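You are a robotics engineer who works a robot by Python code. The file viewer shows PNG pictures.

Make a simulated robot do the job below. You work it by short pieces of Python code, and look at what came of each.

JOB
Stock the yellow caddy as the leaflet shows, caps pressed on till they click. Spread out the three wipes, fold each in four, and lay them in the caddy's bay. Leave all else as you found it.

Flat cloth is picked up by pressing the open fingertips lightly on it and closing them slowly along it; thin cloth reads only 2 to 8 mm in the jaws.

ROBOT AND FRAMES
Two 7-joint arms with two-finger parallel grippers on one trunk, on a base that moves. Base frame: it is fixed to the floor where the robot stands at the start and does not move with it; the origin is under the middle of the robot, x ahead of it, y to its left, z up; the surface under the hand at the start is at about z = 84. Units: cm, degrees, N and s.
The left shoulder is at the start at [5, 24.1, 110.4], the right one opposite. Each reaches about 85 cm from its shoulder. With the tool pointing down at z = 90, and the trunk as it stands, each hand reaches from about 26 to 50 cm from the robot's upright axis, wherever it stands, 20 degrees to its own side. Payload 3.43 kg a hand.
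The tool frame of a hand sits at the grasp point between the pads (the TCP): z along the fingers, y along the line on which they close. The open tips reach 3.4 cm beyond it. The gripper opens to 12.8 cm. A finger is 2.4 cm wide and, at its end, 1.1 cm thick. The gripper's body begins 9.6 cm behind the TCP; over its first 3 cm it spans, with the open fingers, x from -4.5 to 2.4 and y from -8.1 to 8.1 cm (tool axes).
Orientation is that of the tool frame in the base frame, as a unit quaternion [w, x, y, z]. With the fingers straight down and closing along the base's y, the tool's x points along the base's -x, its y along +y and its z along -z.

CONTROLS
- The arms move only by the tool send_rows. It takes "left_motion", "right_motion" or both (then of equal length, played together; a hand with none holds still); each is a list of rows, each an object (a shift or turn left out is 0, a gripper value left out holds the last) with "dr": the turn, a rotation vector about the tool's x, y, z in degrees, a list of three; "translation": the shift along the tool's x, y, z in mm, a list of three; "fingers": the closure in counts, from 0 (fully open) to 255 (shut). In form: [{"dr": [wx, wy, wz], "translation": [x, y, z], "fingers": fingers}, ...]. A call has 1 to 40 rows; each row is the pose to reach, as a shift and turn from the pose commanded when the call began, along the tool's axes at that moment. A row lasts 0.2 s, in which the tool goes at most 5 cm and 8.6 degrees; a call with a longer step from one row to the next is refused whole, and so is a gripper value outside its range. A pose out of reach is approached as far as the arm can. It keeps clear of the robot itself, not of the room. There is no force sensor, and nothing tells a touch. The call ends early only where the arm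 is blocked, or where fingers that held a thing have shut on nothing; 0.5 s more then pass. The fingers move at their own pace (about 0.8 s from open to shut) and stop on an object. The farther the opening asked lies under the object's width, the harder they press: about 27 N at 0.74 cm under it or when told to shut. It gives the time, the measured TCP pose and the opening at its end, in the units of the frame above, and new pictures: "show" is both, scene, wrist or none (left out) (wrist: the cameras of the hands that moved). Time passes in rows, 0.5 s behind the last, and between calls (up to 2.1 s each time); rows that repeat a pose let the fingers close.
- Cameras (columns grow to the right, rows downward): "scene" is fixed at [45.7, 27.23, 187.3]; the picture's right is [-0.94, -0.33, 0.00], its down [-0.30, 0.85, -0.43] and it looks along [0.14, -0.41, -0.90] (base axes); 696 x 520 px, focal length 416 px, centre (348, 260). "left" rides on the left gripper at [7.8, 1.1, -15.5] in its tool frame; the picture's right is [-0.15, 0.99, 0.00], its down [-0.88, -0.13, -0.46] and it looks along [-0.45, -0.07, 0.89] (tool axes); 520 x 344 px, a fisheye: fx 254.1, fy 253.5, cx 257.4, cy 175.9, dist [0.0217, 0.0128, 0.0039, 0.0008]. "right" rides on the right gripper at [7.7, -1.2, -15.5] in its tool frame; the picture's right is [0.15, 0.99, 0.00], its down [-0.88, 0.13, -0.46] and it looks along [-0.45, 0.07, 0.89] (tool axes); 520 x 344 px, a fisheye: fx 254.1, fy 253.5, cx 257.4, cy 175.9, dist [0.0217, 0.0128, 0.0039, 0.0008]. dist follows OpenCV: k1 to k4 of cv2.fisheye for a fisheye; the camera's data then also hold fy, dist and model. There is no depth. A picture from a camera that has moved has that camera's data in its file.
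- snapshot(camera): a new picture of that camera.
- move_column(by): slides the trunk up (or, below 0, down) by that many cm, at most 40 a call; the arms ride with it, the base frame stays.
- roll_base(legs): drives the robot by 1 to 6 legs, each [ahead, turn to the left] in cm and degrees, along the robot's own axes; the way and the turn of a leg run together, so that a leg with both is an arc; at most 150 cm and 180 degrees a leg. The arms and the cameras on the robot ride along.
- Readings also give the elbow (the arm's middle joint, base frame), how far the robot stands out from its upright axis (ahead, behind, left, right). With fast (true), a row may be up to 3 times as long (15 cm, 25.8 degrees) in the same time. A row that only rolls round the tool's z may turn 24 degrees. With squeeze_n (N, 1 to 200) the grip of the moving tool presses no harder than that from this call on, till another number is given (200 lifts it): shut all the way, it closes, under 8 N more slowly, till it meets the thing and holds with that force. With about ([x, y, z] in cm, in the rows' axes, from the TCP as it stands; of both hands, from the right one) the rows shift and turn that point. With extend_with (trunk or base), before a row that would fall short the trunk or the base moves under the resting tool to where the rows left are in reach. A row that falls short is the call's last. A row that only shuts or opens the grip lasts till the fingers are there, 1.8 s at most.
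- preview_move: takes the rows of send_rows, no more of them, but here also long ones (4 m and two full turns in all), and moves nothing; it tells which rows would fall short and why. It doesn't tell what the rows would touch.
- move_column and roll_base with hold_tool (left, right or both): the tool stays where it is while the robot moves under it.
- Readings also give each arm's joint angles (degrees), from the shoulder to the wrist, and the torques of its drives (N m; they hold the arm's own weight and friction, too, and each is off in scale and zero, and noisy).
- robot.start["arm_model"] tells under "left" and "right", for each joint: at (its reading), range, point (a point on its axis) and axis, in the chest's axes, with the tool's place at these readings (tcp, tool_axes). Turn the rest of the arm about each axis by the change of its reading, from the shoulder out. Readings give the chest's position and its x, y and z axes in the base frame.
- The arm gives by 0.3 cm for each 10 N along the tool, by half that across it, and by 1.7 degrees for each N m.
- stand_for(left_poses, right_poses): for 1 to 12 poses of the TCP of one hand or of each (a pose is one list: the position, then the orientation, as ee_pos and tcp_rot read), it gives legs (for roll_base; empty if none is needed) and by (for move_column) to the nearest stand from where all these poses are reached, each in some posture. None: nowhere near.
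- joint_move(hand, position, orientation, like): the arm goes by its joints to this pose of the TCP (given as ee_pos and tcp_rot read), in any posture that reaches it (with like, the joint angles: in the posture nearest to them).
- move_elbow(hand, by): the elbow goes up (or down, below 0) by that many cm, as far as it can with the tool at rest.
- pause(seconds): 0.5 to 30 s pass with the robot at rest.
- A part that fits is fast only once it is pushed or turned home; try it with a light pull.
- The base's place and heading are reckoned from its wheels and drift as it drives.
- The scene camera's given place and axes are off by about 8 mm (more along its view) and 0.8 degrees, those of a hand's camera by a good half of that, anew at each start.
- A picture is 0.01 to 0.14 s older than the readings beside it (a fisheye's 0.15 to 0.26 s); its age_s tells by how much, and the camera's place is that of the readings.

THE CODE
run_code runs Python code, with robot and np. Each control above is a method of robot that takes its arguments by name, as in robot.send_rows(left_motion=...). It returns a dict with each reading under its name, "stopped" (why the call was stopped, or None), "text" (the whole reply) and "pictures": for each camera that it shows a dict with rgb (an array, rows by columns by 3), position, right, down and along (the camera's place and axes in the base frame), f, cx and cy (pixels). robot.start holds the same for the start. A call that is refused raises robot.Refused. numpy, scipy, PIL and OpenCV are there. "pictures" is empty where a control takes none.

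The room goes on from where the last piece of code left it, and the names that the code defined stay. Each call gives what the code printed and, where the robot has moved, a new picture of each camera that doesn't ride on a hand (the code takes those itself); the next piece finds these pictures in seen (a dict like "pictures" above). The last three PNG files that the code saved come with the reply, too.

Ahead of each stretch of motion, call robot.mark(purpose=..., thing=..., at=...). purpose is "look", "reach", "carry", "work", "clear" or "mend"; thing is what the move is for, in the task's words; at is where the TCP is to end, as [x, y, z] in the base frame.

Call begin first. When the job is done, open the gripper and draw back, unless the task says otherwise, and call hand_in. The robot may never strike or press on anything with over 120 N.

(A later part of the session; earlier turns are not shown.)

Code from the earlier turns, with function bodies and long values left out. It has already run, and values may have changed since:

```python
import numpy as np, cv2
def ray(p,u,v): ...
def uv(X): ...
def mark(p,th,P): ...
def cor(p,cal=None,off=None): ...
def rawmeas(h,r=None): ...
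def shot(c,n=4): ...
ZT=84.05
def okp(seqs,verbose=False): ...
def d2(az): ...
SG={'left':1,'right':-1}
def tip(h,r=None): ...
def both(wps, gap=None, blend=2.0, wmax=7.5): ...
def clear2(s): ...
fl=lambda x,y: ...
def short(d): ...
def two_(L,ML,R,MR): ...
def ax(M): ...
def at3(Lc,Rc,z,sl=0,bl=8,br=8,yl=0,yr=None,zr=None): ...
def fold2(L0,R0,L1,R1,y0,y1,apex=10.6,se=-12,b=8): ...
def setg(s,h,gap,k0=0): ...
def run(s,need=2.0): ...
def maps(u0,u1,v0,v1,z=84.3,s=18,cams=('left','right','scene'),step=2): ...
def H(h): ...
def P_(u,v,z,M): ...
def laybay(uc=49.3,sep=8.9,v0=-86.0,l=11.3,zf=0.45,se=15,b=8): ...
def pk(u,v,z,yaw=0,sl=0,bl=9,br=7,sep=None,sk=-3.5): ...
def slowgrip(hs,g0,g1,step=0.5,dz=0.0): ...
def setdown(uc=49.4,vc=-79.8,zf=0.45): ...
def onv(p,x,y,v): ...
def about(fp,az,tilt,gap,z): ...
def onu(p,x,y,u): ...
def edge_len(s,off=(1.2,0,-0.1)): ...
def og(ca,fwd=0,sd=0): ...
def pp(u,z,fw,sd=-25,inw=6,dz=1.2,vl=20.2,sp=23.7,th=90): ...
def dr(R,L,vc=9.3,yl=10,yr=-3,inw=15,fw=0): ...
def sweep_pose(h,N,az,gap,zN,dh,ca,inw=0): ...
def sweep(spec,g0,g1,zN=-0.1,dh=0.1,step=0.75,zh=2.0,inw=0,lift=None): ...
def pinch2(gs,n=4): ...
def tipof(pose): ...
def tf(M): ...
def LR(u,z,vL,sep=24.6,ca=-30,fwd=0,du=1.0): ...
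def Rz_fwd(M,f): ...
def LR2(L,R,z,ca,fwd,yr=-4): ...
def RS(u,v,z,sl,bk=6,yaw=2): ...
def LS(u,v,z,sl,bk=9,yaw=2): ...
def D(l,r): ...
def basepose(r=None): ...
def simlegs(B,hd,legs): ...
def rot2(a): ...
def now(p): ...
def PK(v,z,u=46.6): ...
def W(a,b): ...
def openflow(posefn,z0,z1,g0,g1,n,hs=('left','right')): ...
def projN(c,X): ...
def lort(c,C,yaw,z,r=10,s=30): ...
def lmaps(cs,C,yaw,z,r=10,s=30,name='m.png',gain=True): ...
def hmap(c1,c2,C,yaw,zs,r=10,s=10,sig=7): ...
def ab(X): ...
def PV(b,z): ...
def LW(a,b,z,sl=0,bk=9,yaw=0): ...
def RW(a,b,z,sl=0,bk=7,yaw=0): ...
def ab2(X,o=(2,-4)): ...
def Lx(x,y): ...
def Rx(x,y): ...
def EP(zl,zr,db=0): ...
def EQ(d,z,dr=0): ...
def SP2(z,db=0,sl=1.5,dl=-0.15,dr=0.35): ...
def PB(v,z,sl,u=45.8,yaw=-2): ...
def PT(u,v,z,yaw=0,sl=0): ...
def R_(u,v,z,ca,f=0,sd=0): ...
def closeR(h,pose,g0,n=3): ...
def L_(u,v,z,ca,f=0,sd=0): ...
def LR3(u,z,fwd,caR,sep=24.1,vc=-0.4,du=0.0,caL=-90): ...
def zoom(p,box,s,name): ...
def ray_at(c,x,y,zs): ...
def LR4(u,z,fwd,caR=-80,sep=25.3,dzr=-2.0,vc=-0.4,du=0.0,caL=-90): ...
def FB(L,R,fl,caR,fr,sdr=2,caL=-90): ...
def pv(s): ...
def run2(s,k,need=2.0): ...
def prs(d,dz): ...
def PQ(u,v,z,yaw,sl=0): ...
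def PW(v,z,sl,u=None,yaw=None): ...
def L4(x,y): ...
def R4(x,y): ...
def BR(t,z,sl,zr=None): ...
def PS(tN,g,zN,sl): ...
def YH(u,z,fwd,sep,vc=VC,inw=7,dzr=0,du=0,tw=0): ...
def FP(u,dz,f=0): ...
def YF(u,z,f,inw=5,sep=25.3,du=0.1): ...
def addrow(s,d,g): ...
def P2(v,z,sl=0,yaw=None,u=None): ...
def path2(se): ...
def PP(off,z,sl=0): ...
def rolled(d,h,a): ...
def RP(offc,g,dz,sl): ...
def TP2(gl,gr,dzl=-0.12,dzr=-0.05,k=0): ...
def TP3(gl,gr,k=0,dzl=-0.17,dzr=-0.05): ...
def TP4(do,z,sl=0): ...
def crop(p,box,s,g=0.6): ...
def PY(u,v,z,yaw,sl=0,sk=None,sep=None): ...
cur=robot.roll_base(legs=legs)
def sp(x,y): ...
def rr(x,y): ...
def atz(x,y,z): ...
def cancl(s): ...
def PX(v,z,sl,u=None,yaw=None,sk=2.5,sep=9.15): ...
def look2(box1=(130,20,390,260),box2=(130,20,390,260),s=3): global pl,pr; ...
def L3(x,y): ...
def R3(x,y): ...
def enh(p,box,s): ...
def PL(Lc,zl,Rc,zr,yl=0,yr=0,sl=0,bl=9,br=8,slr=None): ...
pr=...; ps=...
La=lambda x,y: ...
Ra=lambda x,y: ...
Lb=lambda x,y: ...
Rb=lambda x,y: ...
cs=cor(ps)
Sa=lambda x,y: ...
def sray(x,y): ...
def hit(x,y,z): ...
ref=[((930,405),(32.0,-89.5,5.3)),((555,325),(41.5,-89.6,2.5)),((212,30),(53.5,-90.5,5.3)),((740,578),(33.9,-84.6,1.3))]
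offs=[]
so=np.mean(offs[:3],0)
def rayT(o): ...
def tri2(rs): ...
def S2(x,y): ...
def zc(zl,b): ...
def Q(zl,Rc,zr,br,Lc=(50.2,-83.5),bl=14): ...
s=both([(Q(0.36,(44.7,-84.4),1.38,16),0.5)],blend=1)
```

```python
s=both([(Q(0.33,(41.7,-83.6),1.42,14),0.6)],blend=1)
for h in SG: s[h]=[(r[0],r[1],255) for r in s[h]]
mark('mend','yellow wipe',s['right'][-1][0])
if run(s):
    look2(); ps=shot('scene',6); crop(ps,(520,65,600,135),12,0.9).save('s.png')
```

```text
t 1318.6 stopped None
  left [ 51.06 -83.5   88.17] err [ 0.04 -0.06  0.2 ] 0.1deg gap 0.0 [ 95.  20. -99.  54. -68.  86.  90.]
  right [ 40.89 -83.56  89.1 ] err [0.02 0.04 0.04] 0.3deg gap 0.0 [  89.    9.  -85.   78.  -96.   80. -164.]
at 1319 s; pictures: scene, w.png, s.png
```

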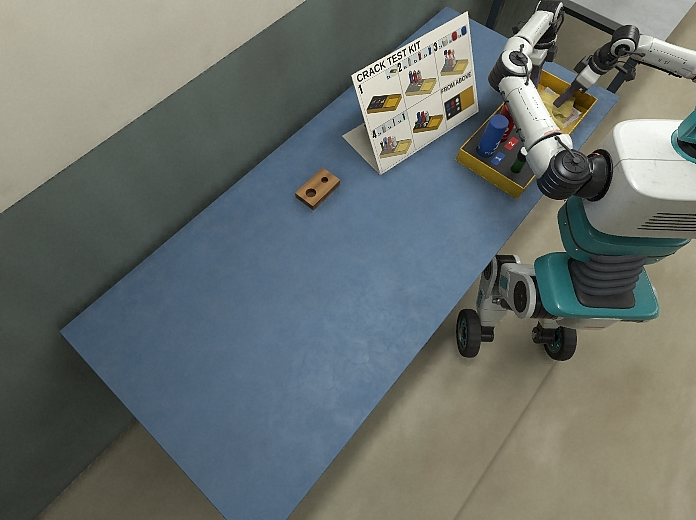

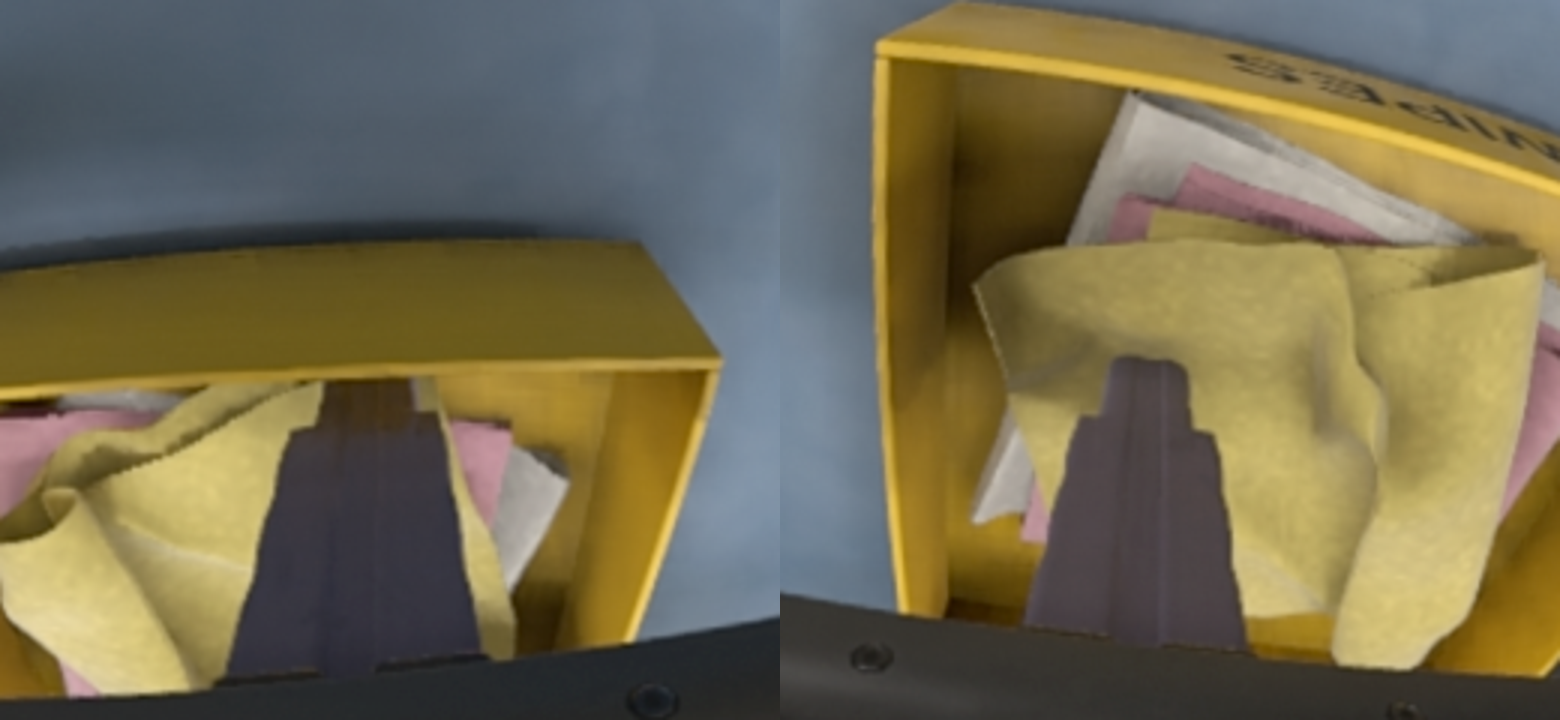

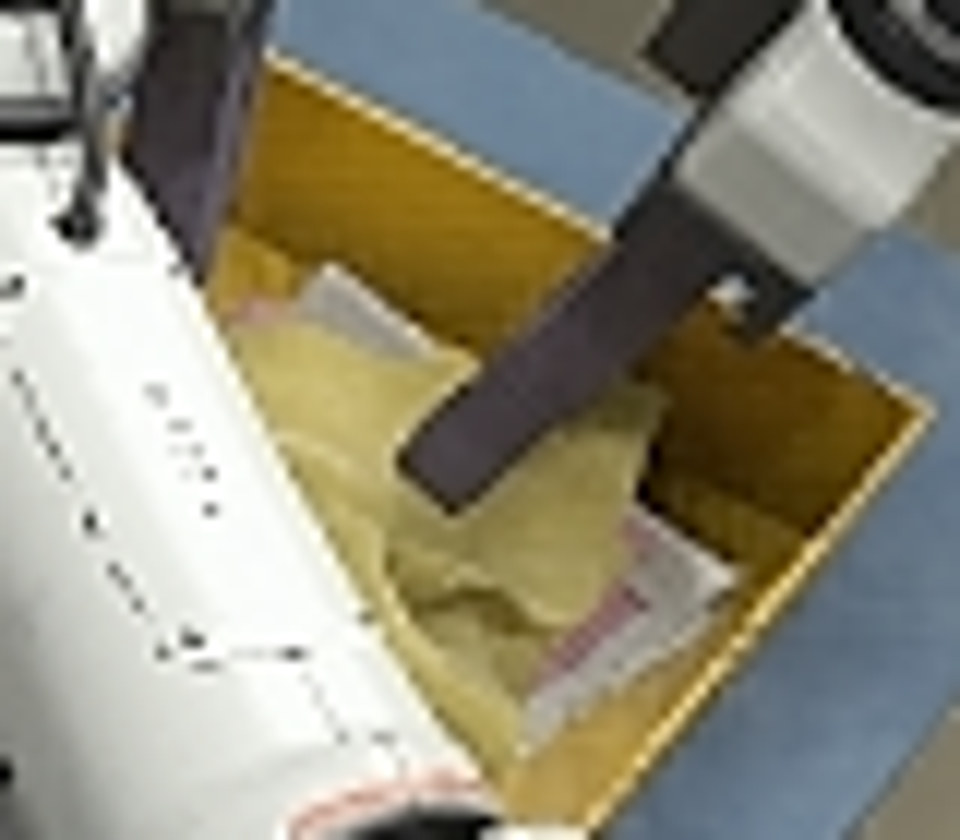

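```python
maps(30,58,-94,-64,z=86.3,cams=('right',),s=30)
cr=cor(pr); cs=cor(ps)
print(tri2([S2(668,402),rayT((cr,130+(975-780)/3-0.33,20+287/3-0.33))]))
print('c3',ray_at(cr,130+(1152-780)/3-0.33,20+209/3-0.33,[2.1]),'pink',ray_at(cr,130+(1192-780)/3-0.33,20+163/3-0.33,[1.6]),ray_at(cr,130+(1125-780)/3-0.33,20+197/3-0.33,[1.9]),'grey',ray_at(cr,130+(1130-780)/3-0.33,20+92/3-0.33,[1.3]))
```

```text
(array([ 37.6, -87.7,   3.7]), [0.14, 0.14])
c3 [array([ 36.1, -84.1,  86.1])] pink [array([ 35. , -83.3,  85.6])] [array([ 35.9, -84.7,  86. ])] grey [array([ 33.6, -84.9,  85.4])]
at 1319 s; pictures: abc.png
```

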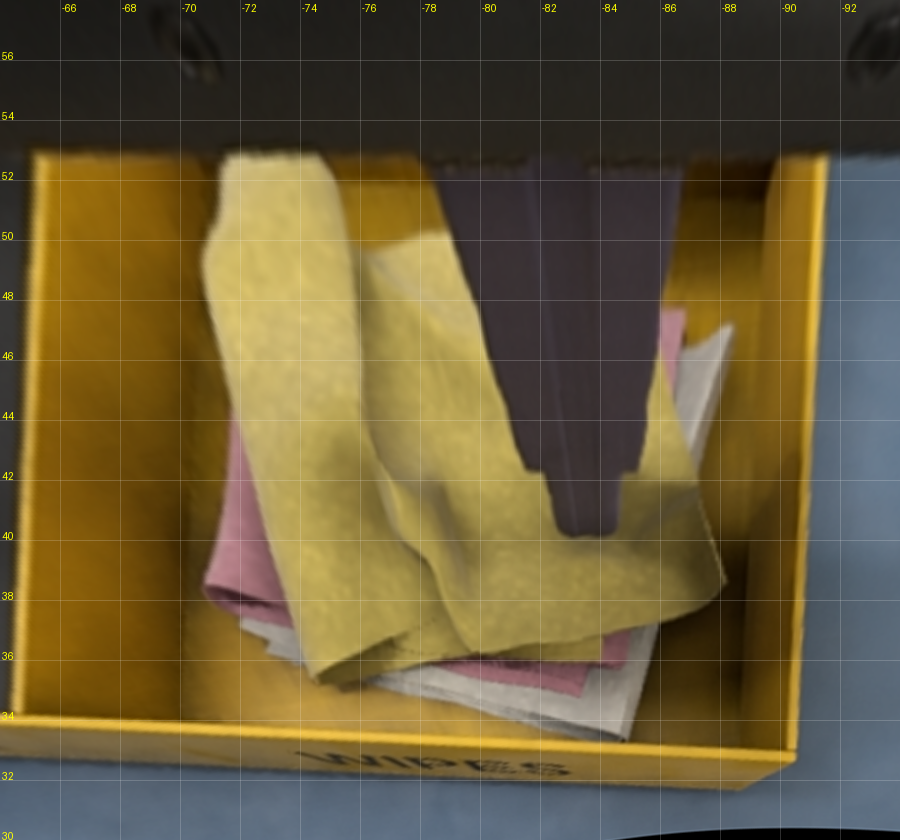

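```python
s=both([(Q(0.33,(41.3,-81.7),1.52,14),0.5)],blend=1)
for h in SG: s[h]=[(r[0],r[1],255) for r in s[h]]
mark('mend','yellow wipe',s['right'][-1][0])
if run(s):
    look2(); maps(30,58,-94,-64,z=86.3,cams=('right',),s=30)
```

```text
t 1320.1 stopped None
  left [ 51.06 -83.5   88.17] err [ 0.04 -0.06  0.2 ] 0.1deg gap 0.0 [ 95.  20. -99.  54. -68.  86.  90.]
  right [ 40.49 -81.67  89.19] err [0.02 0.03 0.03] 0.3deg gap 0.0 [  89.    8.  -85.   82.  -96.   81. -160.]
at 1320 s; pictures: scene, w.png, abc.png
```

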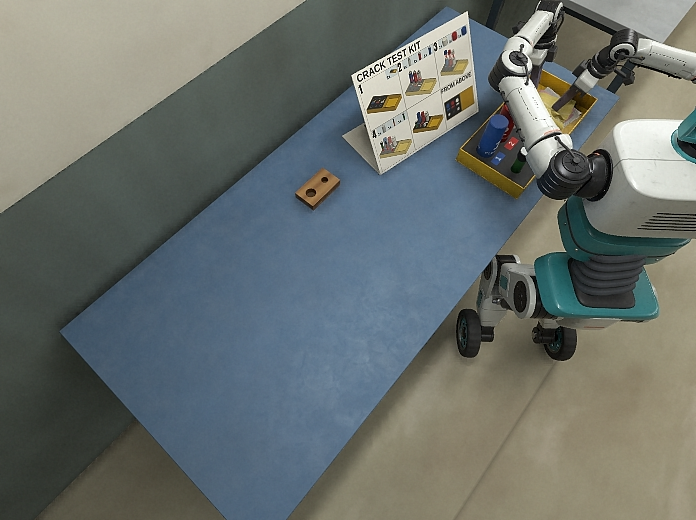

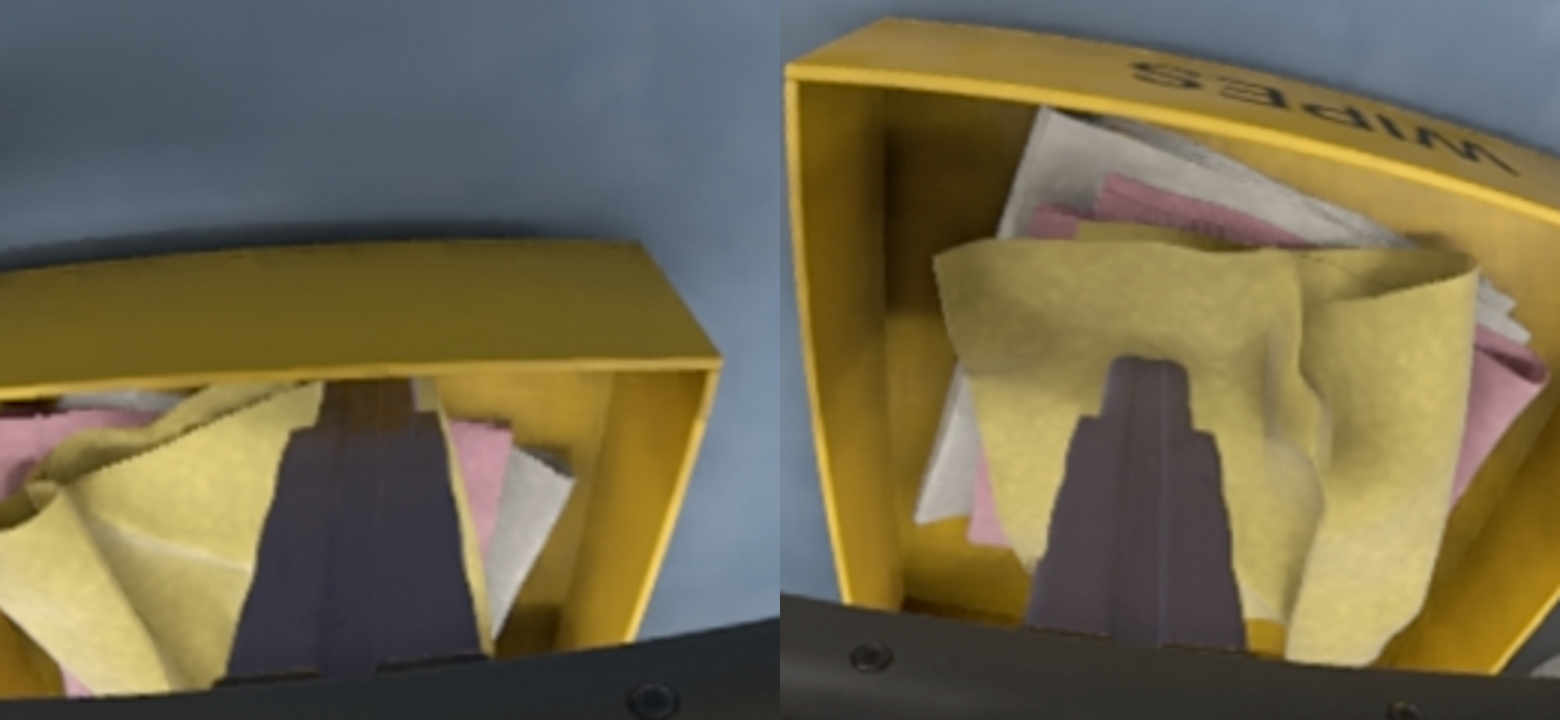

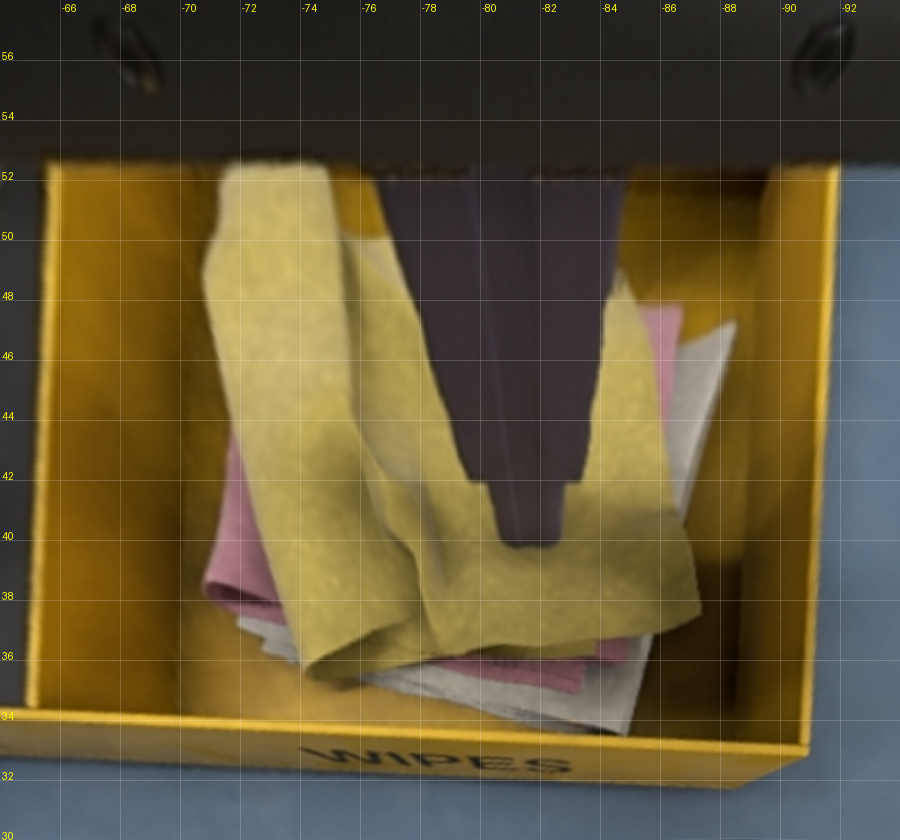

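```python
s=both([(Q(0.33,(41.3,-81.65),1.34,14),0.3),(Q(0.33,(41.1,-80.2),1.38,14),0.5)],blend=0.3)
for h in SG: s[h]=[(r[0],r[1],255) for r in s[h]]
mark('mend','yellow wipe',s['right'][-1][0])
if run(s):
    look2(); maps(30,58,-94,-64,z=86.3,cams=('right',),s=30)
```

```text
t 1321.2 stopped None
  left [ 51.06 -83.5   88.17] err [ 0.04 -0.06  0.2 ] 0.1deg gap 0.0 [ 95.  20. -99.  54. -68.  86.  90.]
  right [ 40.27 -80.21  89.03] err [-0.   -0.01  0.01] 0.3deg gap 0.0 [  89.    8.  -86.   84.  -97.   81. -158.]
at 1321 s; pictures: scene, w.png, abc.png
```

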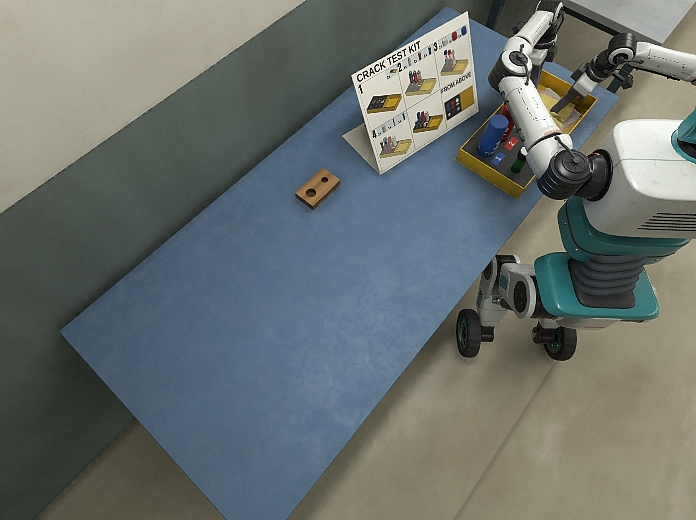

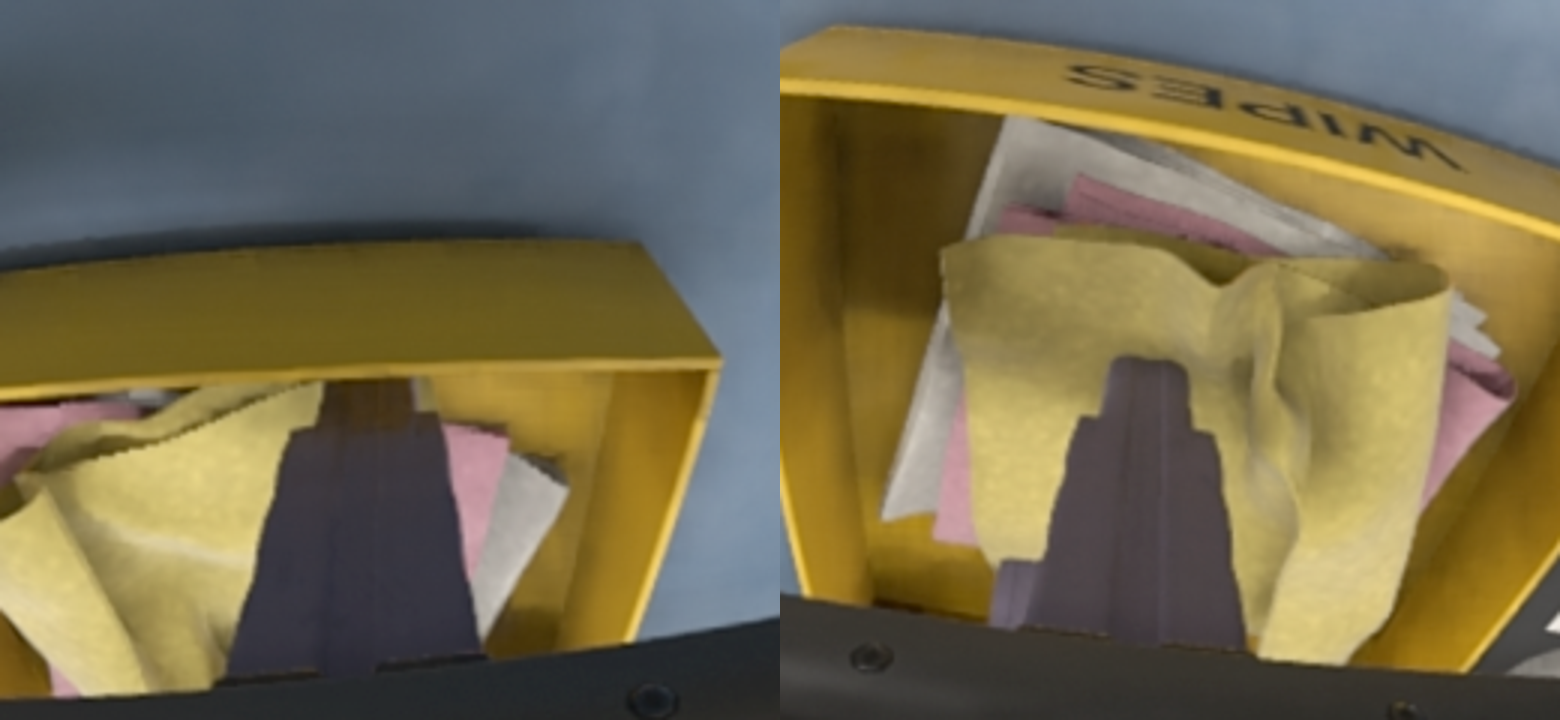

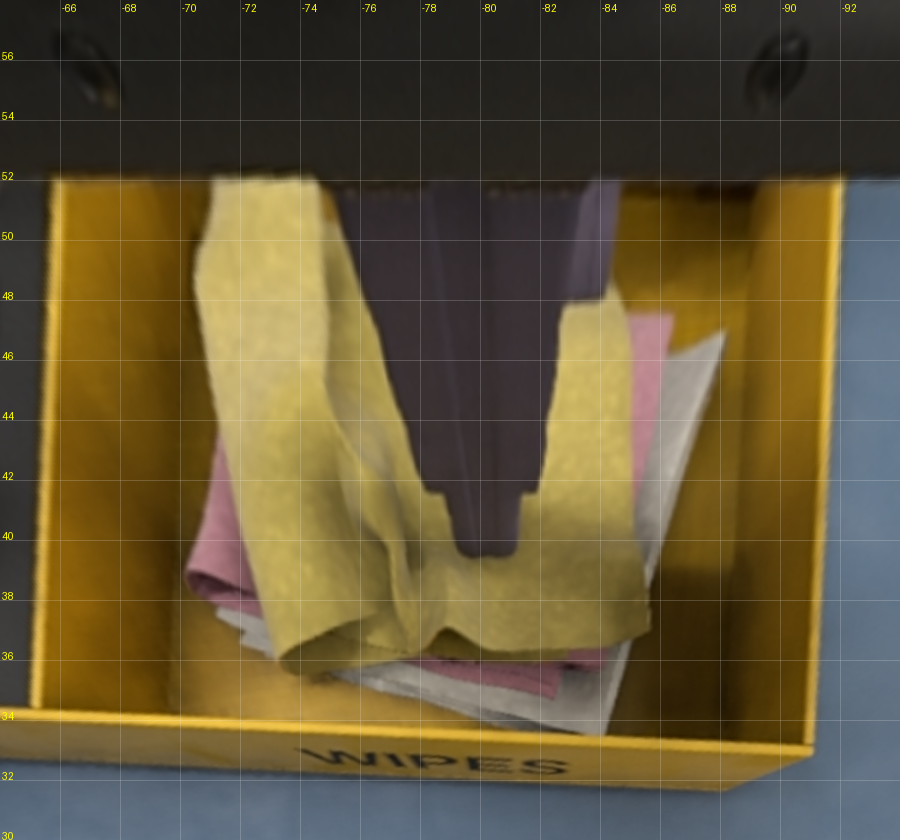

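```python
def PN(NL,zl,NR,zr,g,sl,bl=12,br=12,yaw=5,gr=None,slr=None):
    nb_=d2(yaw+90); gr=g if gr is None else gr; slr=sl if slr is None else slr
    out=[]
    for N,z,gg,ss,b in ((NL,zl,g,sl,bl),(NR,zr,gr,slr,br)):
        r=gg/2+1.1; c=np.array(N)+nb_*r*np.cos(np.radians(ss))
        out.append((c,z+r*np.sin(np.radians(ss))+1.2*np.sin(np.radians(b))))
    return PL(out[0][0],out[0][1],out[1][0],out[1][1],yaw,yaw,sl,bl,br,slr)
NL=np.array([47.3,-81.7]);NR=np.array([39.5,-81.5])
w1=PN((50.2,-84.4),2.6,(40.4,-81.4),1.42,0,3,14,13,yaw=4,slr=4)
w2=PN((48.0,-82.3),3.1,NR,1.42,0,8,12,12,slr=9)
w3=PN(NL,2.2,NR,1.2,0,10); w4=PN(NL,1.17,NR,1.17,0,10)
s=both([(w1,1.2),(w2,1.4),(w3,0.9),(w4,0.5)],blend=0.6)
for h in SG: s[h]=[(r[0],r[1],255) for r in s[h]]
print(len(s['left']),cancl(s),clear2(s).min())
mark('mend','yellow wipe',s['left'][-1][0])
if run(s):
    look2(); maps(30,58,-94,-64,z=86.3,cams=('left','right'),s=24)
```

```text
9 7.32 4.4
t 1323.4 stopped None
  left [ 47.95 -81.13  88.91] err [ 0.04  0.01 -0.04] 0.1deg gap 0.0 [  97.   17. -101.   56.  -67.   94.   98.]
  right [ 38.7  -81.01  89.02] err [-0.    0.05  0.1 ] 0.2deg gap 0.0 [  86.   12.  -81.   80.  -88.   82. -170.]
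at 1323 s; pictures: scene, w.png, abc.png
```

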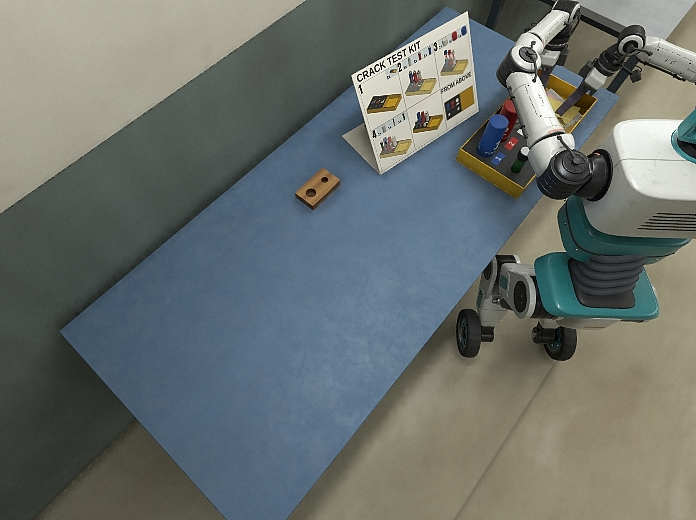

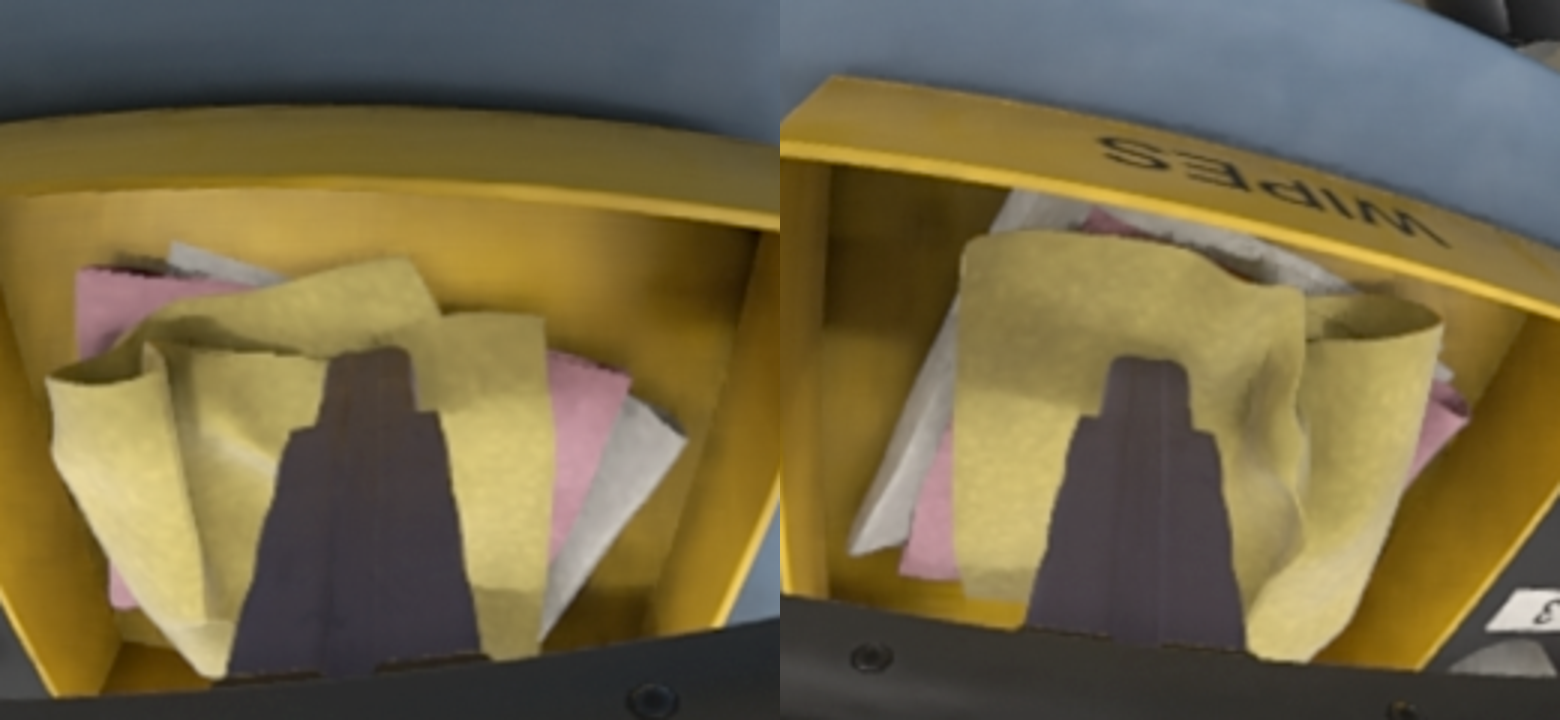

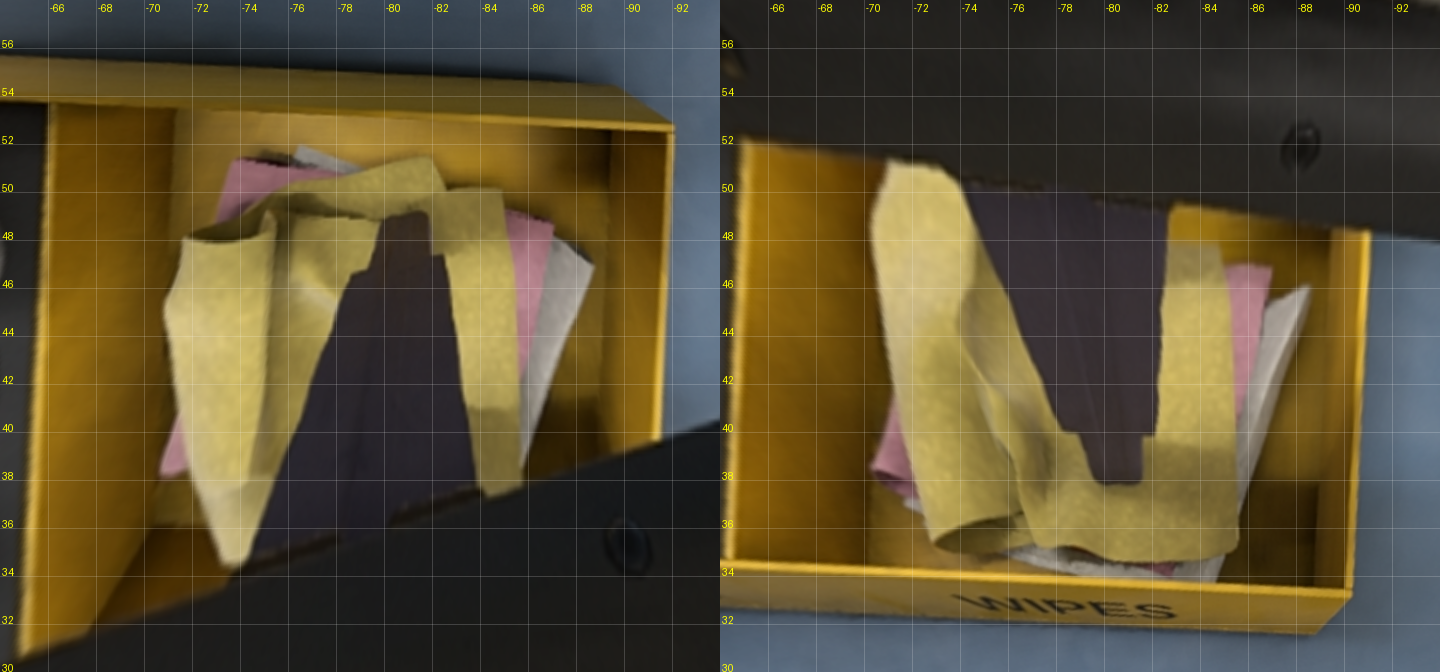

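```python
w1=PN(NL,0.97,NR,1.12,0,10)
NL2=NL+[0.5,-1.1];NR2=NR+[0.55,-2.0]
w2=PN(NL2,0.97,NR2,1.12,0,10,yaw=7)
s=both([(w1,0.3)],blend=0.2)
for h in SG: s[h]=[(r[0],r[1],255) for r in s[h]]
mark('mend','yellow wipe',w2['left'][0])
if run(s):
    ez=[rawmeas(h)[0][2] for h in SG] if False else None
    print(tip('left'),tip('right'))
```

```text
t 1324.1 stopped None
  left [ 47.94 -81.13  88.85] err [0.03 0.   0.1 ] 0.1deg gap 0.0 [  97.   17. -101.   56.  -67.   94.   98.]
  right [ 38.7  -81.01  89.  ] err [-0.    0.05  0.13] 0.3deg gap 0.0 [  86.   12.  -81.   80.  -88.   82. -170.]
[ 47.23 -80.62  85.56] [ 39.42 -80.37  85.74]
at 1324 s; pictures: scene
```

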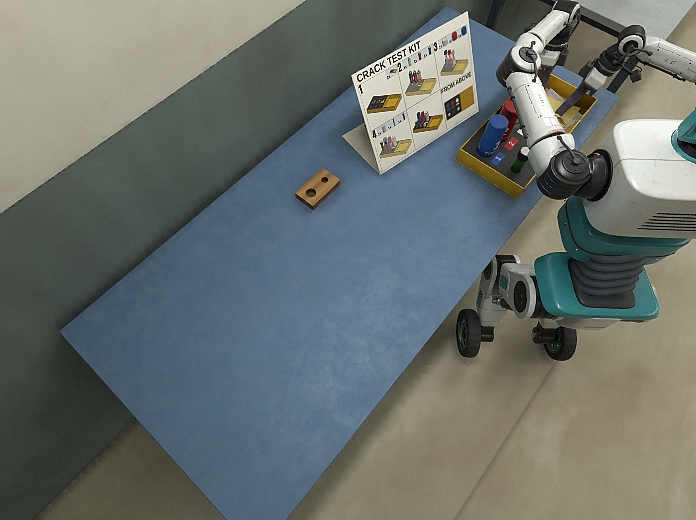

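```python
s=both([(w2,0.5)],blend=0.2)
for h in SG: s[h]=[(r[0],r[1],255) for r in s[h]]
if run(s):
    look2(); maps(30,58,-94,-64,z=86.0,cams=('left','right'),s=24)
```

```text
5 right hand would fall short: row 3, 4, 5 (row 3: joint 7 at its end (1 is at the shoulder); short by 0.6 cm and 1.0 degrees; another posture of the arm reaches the last p
NOT RUN False 4.4
at 1324 s; pictures: scene
```

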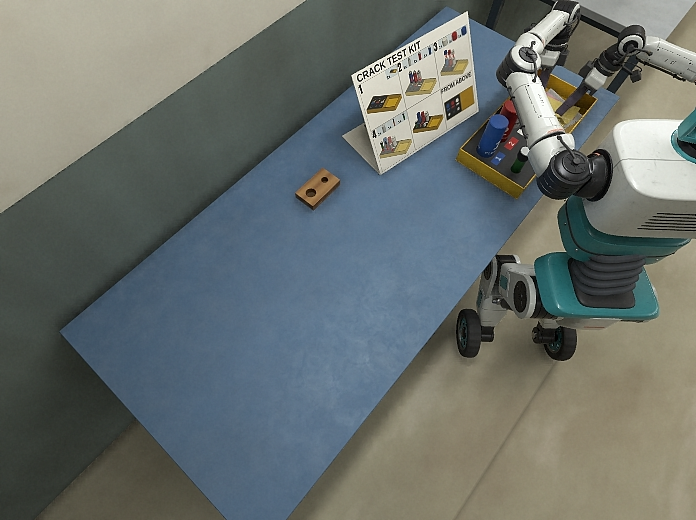

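```python
for yw in (4,3,2,1):
    w2=PN(NL2,0.97,NR2,1.12,0,10,yaw=yw)
    s=both([(w2,0.5)],blend=0.2)
    for h in SG: s[h]=[(r[0],r[1],255) for r in s[h]]
    if okp(s): break
print(yw)
if run(s):
    look2(); maps(30,58,-94,-64,z=86.0,cams=('left','right'),s=24)
```

```text
5 right hand would fall short: row 5 (row 5: joint 7 at its end (1 is at the shoulder); short by 0.4 cm and 0.0 degrees; another posture of the arm reaches the last pose; w
3
t 1325.4 stopped None
  left [ 48.46 -82.19  88.8 ] err [0.01 0.07 0.06] 0.1deg gap 0.0 [  96.   14. -101.   50.  -68.   96.   94.]
  right [ 39.22 -82.93  89.  ] err [-0.07  0.11  0.12] 0.3deg gap 0.0 [  85.   11.  -80.   75.  -89.   84. -172.]
at 1326 s; pictures: scene, w.png, abc.png
```

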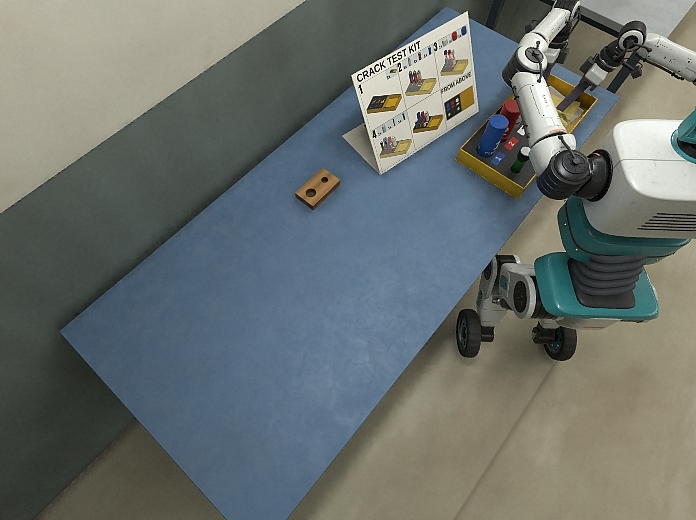

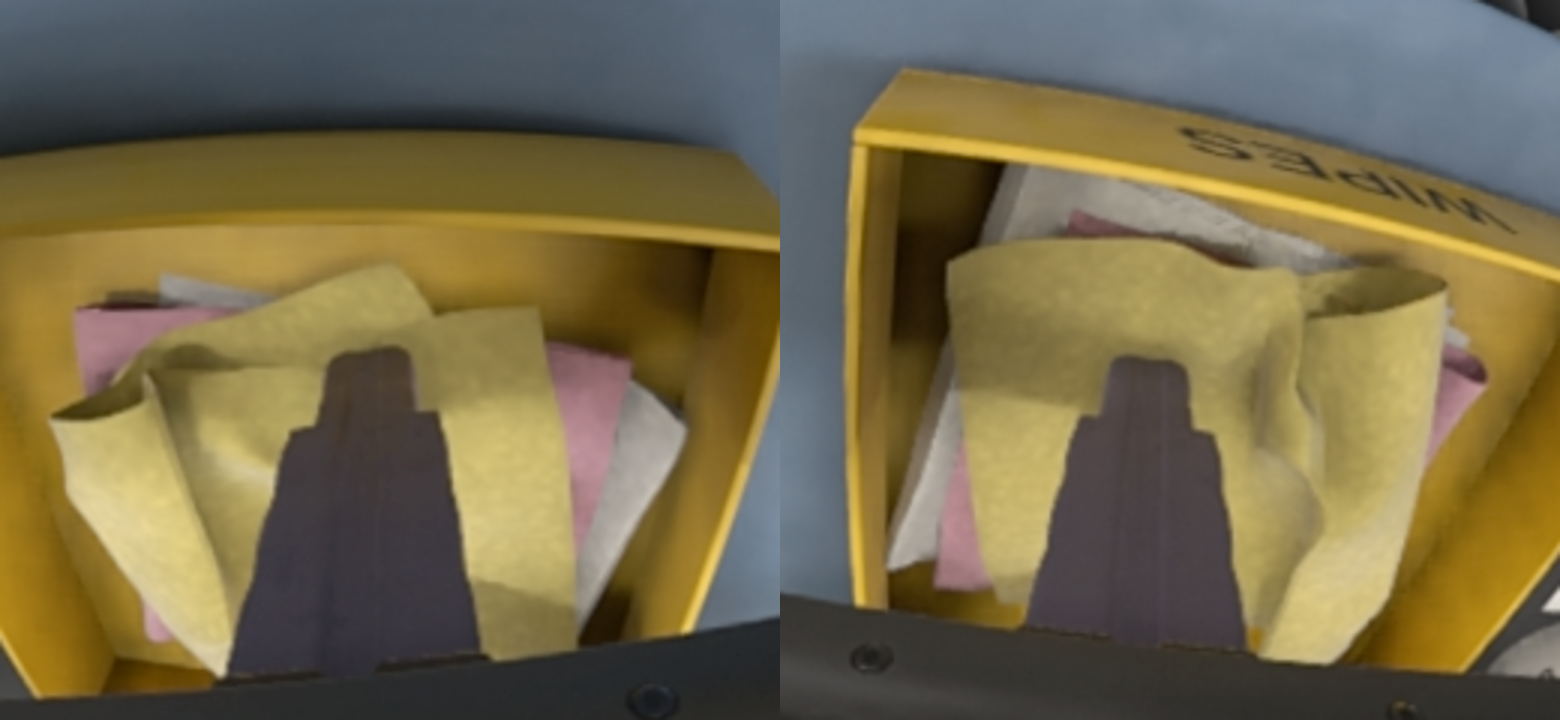

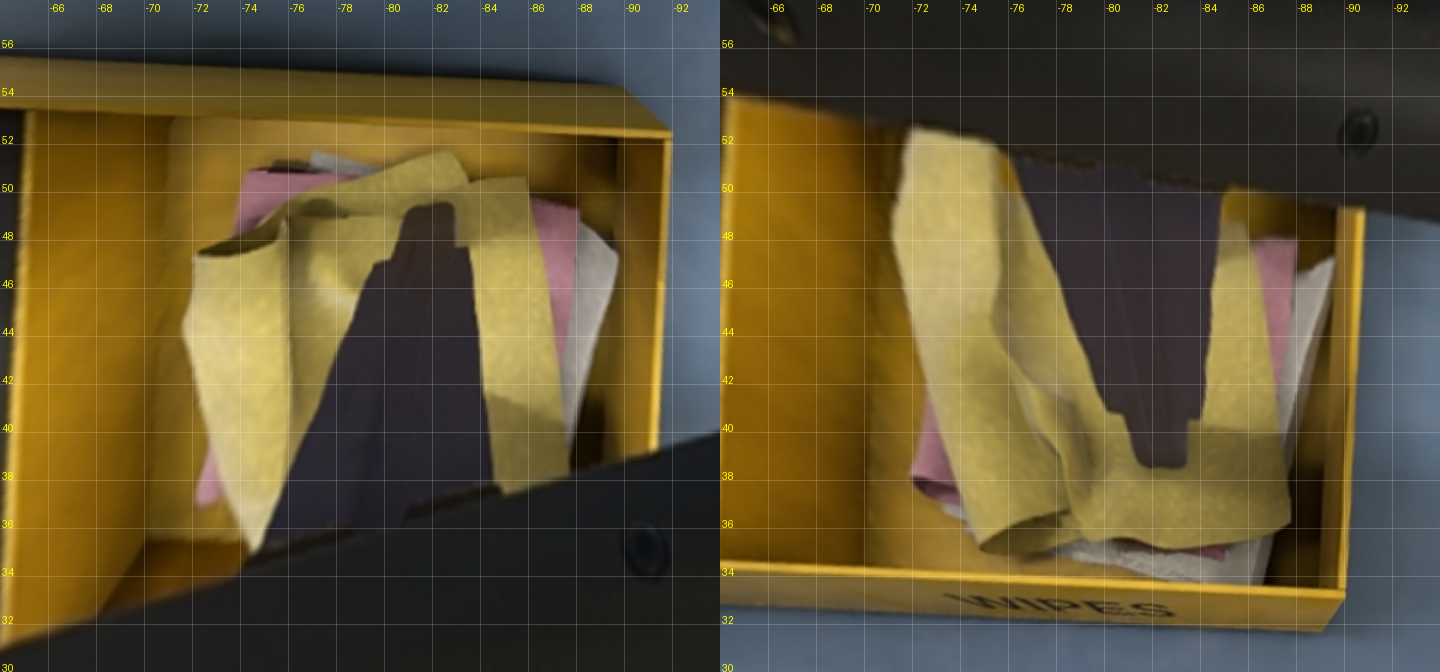

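```python
gs=[0,0.6,1.2,1.9,2.6,3.3,4.0,4.7,5.4,6.1,6.8,7.5,8.2,8.8,9.3,9.6,9.6]
slf=lambda g: np.interp(g,[0,3,6,9.6],[10,8.5,6.5,4.7])
s={'left':[],'right':[]}
for i,g in enumerate(gs):
    gl=gs[min(i+1,len(gs)-1)]
    addrow(s,PN(NL2,0.88,NR2,1.06,g,slf(g),yaw=3),gl)
print(cancl(s),clear2(s).min())
mark('work','yellow wipe',s['left'][-1][0])
if cancl(s)>1.2 and run(s):
    look2((80,40,440,260),(80,40,440,260),2); maps(30,58,-94,-64,z=86.0,cams=('left','right'),s=24)
```

```text
2.44 4.4
t 1330.1 stopped None
  left [ 48.28 -77.29  89.11] err [ 0.08 -0.13  0.13] 0.2deg gap 9.58 [  98.   30. -100.   76.  -69.   88.  102.]
  right [ 39.04 -78.07  89.31] err [ 0.   -0.14  0.16] 0.3deg gap 9.55 [  87.    8.  -82.   85.  -94.   84. -160.]
at 1330 s; pictures: scene, w.png, abc.png
```

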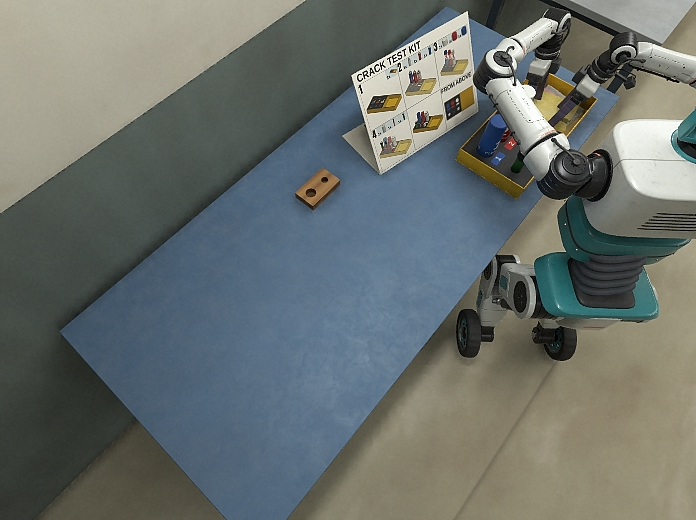

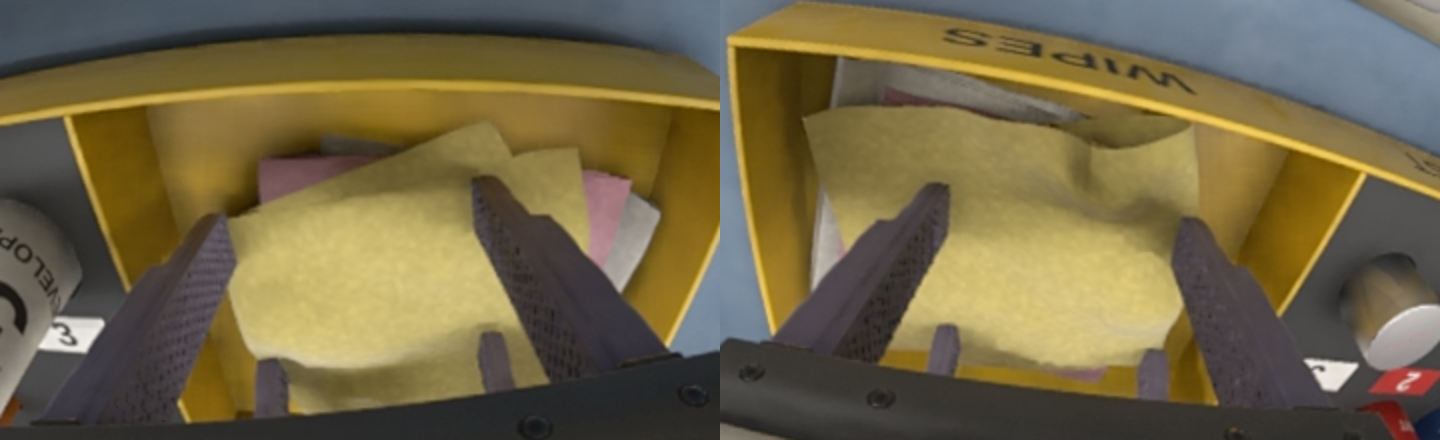

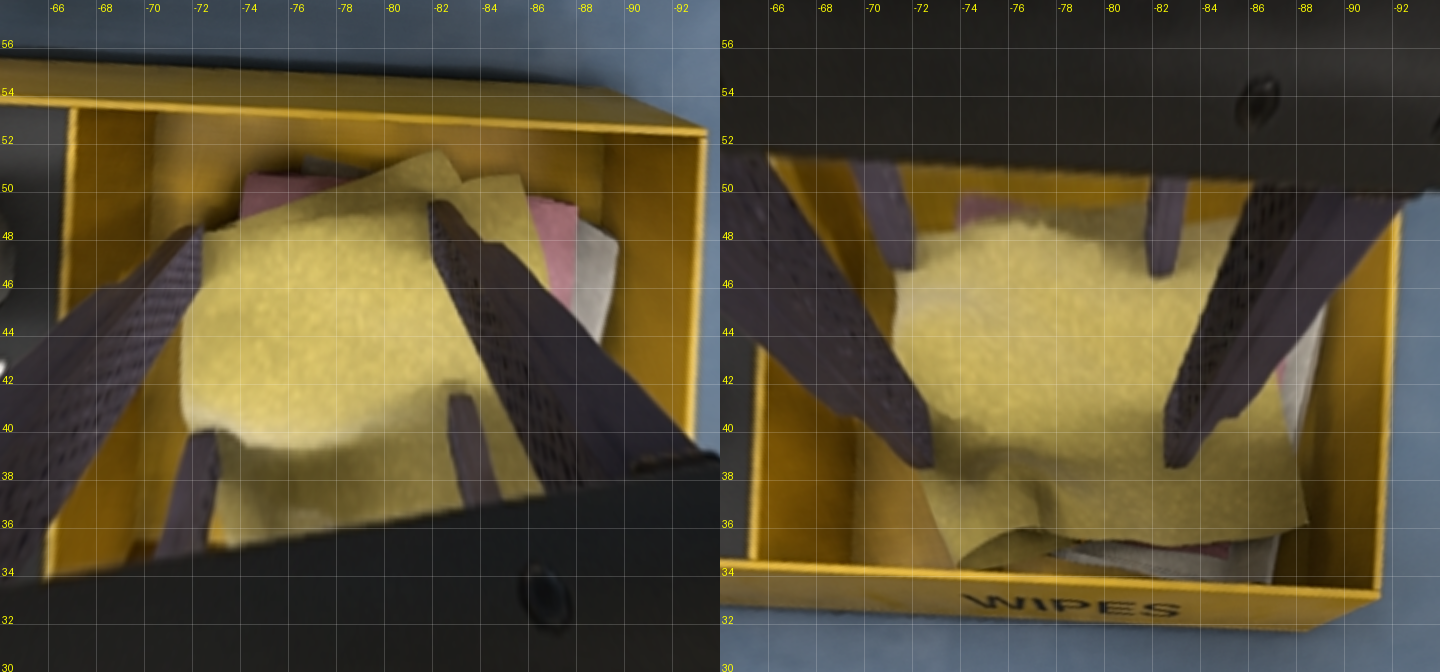

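```python
s=both([(PN(NL2,3.0,NR2,3.1,9.6,4.7,yaw=3),1.0),(PN(NL2+[0.2,-0.9],9.0,NR2+[-0.6,-0.3],9.0,9.6,4,11,10,yaw=2),2.0)],blend=1)
print(cancl(s),clear2(s).min())
mark('clear','yellow wipe',s['left'][-1][0])
if cancl(s)>1.2 and run(s):
    pl=shot('left',8);pr=shot('right',8)
    enh(pl,(165,45,355,225),6).save('a.png'); enh(pr,(165,45,355,225),6).save('b.png')
    maps(30,58,-94,-64,z=86.3,cams=('left','right'),s=26)
```

```text
2.44 4.4
t 1331.9 stopped None
  left [ 48.54 -77.96  97.08] err [0.1  0.07 0.06] 0.1deg gap 9.55 [106.  27. -98.  71. -65.  96. 100.]
  right [ 38.71 -78.15  96.98] err [ 0.05  0.02 -0.03] 0.3deg gap 9.55 [  95.    6.  -78.   81.  -87.   92. -160.]
at 1332 s; pictures: scene, a.png, b.png, abc.png
```

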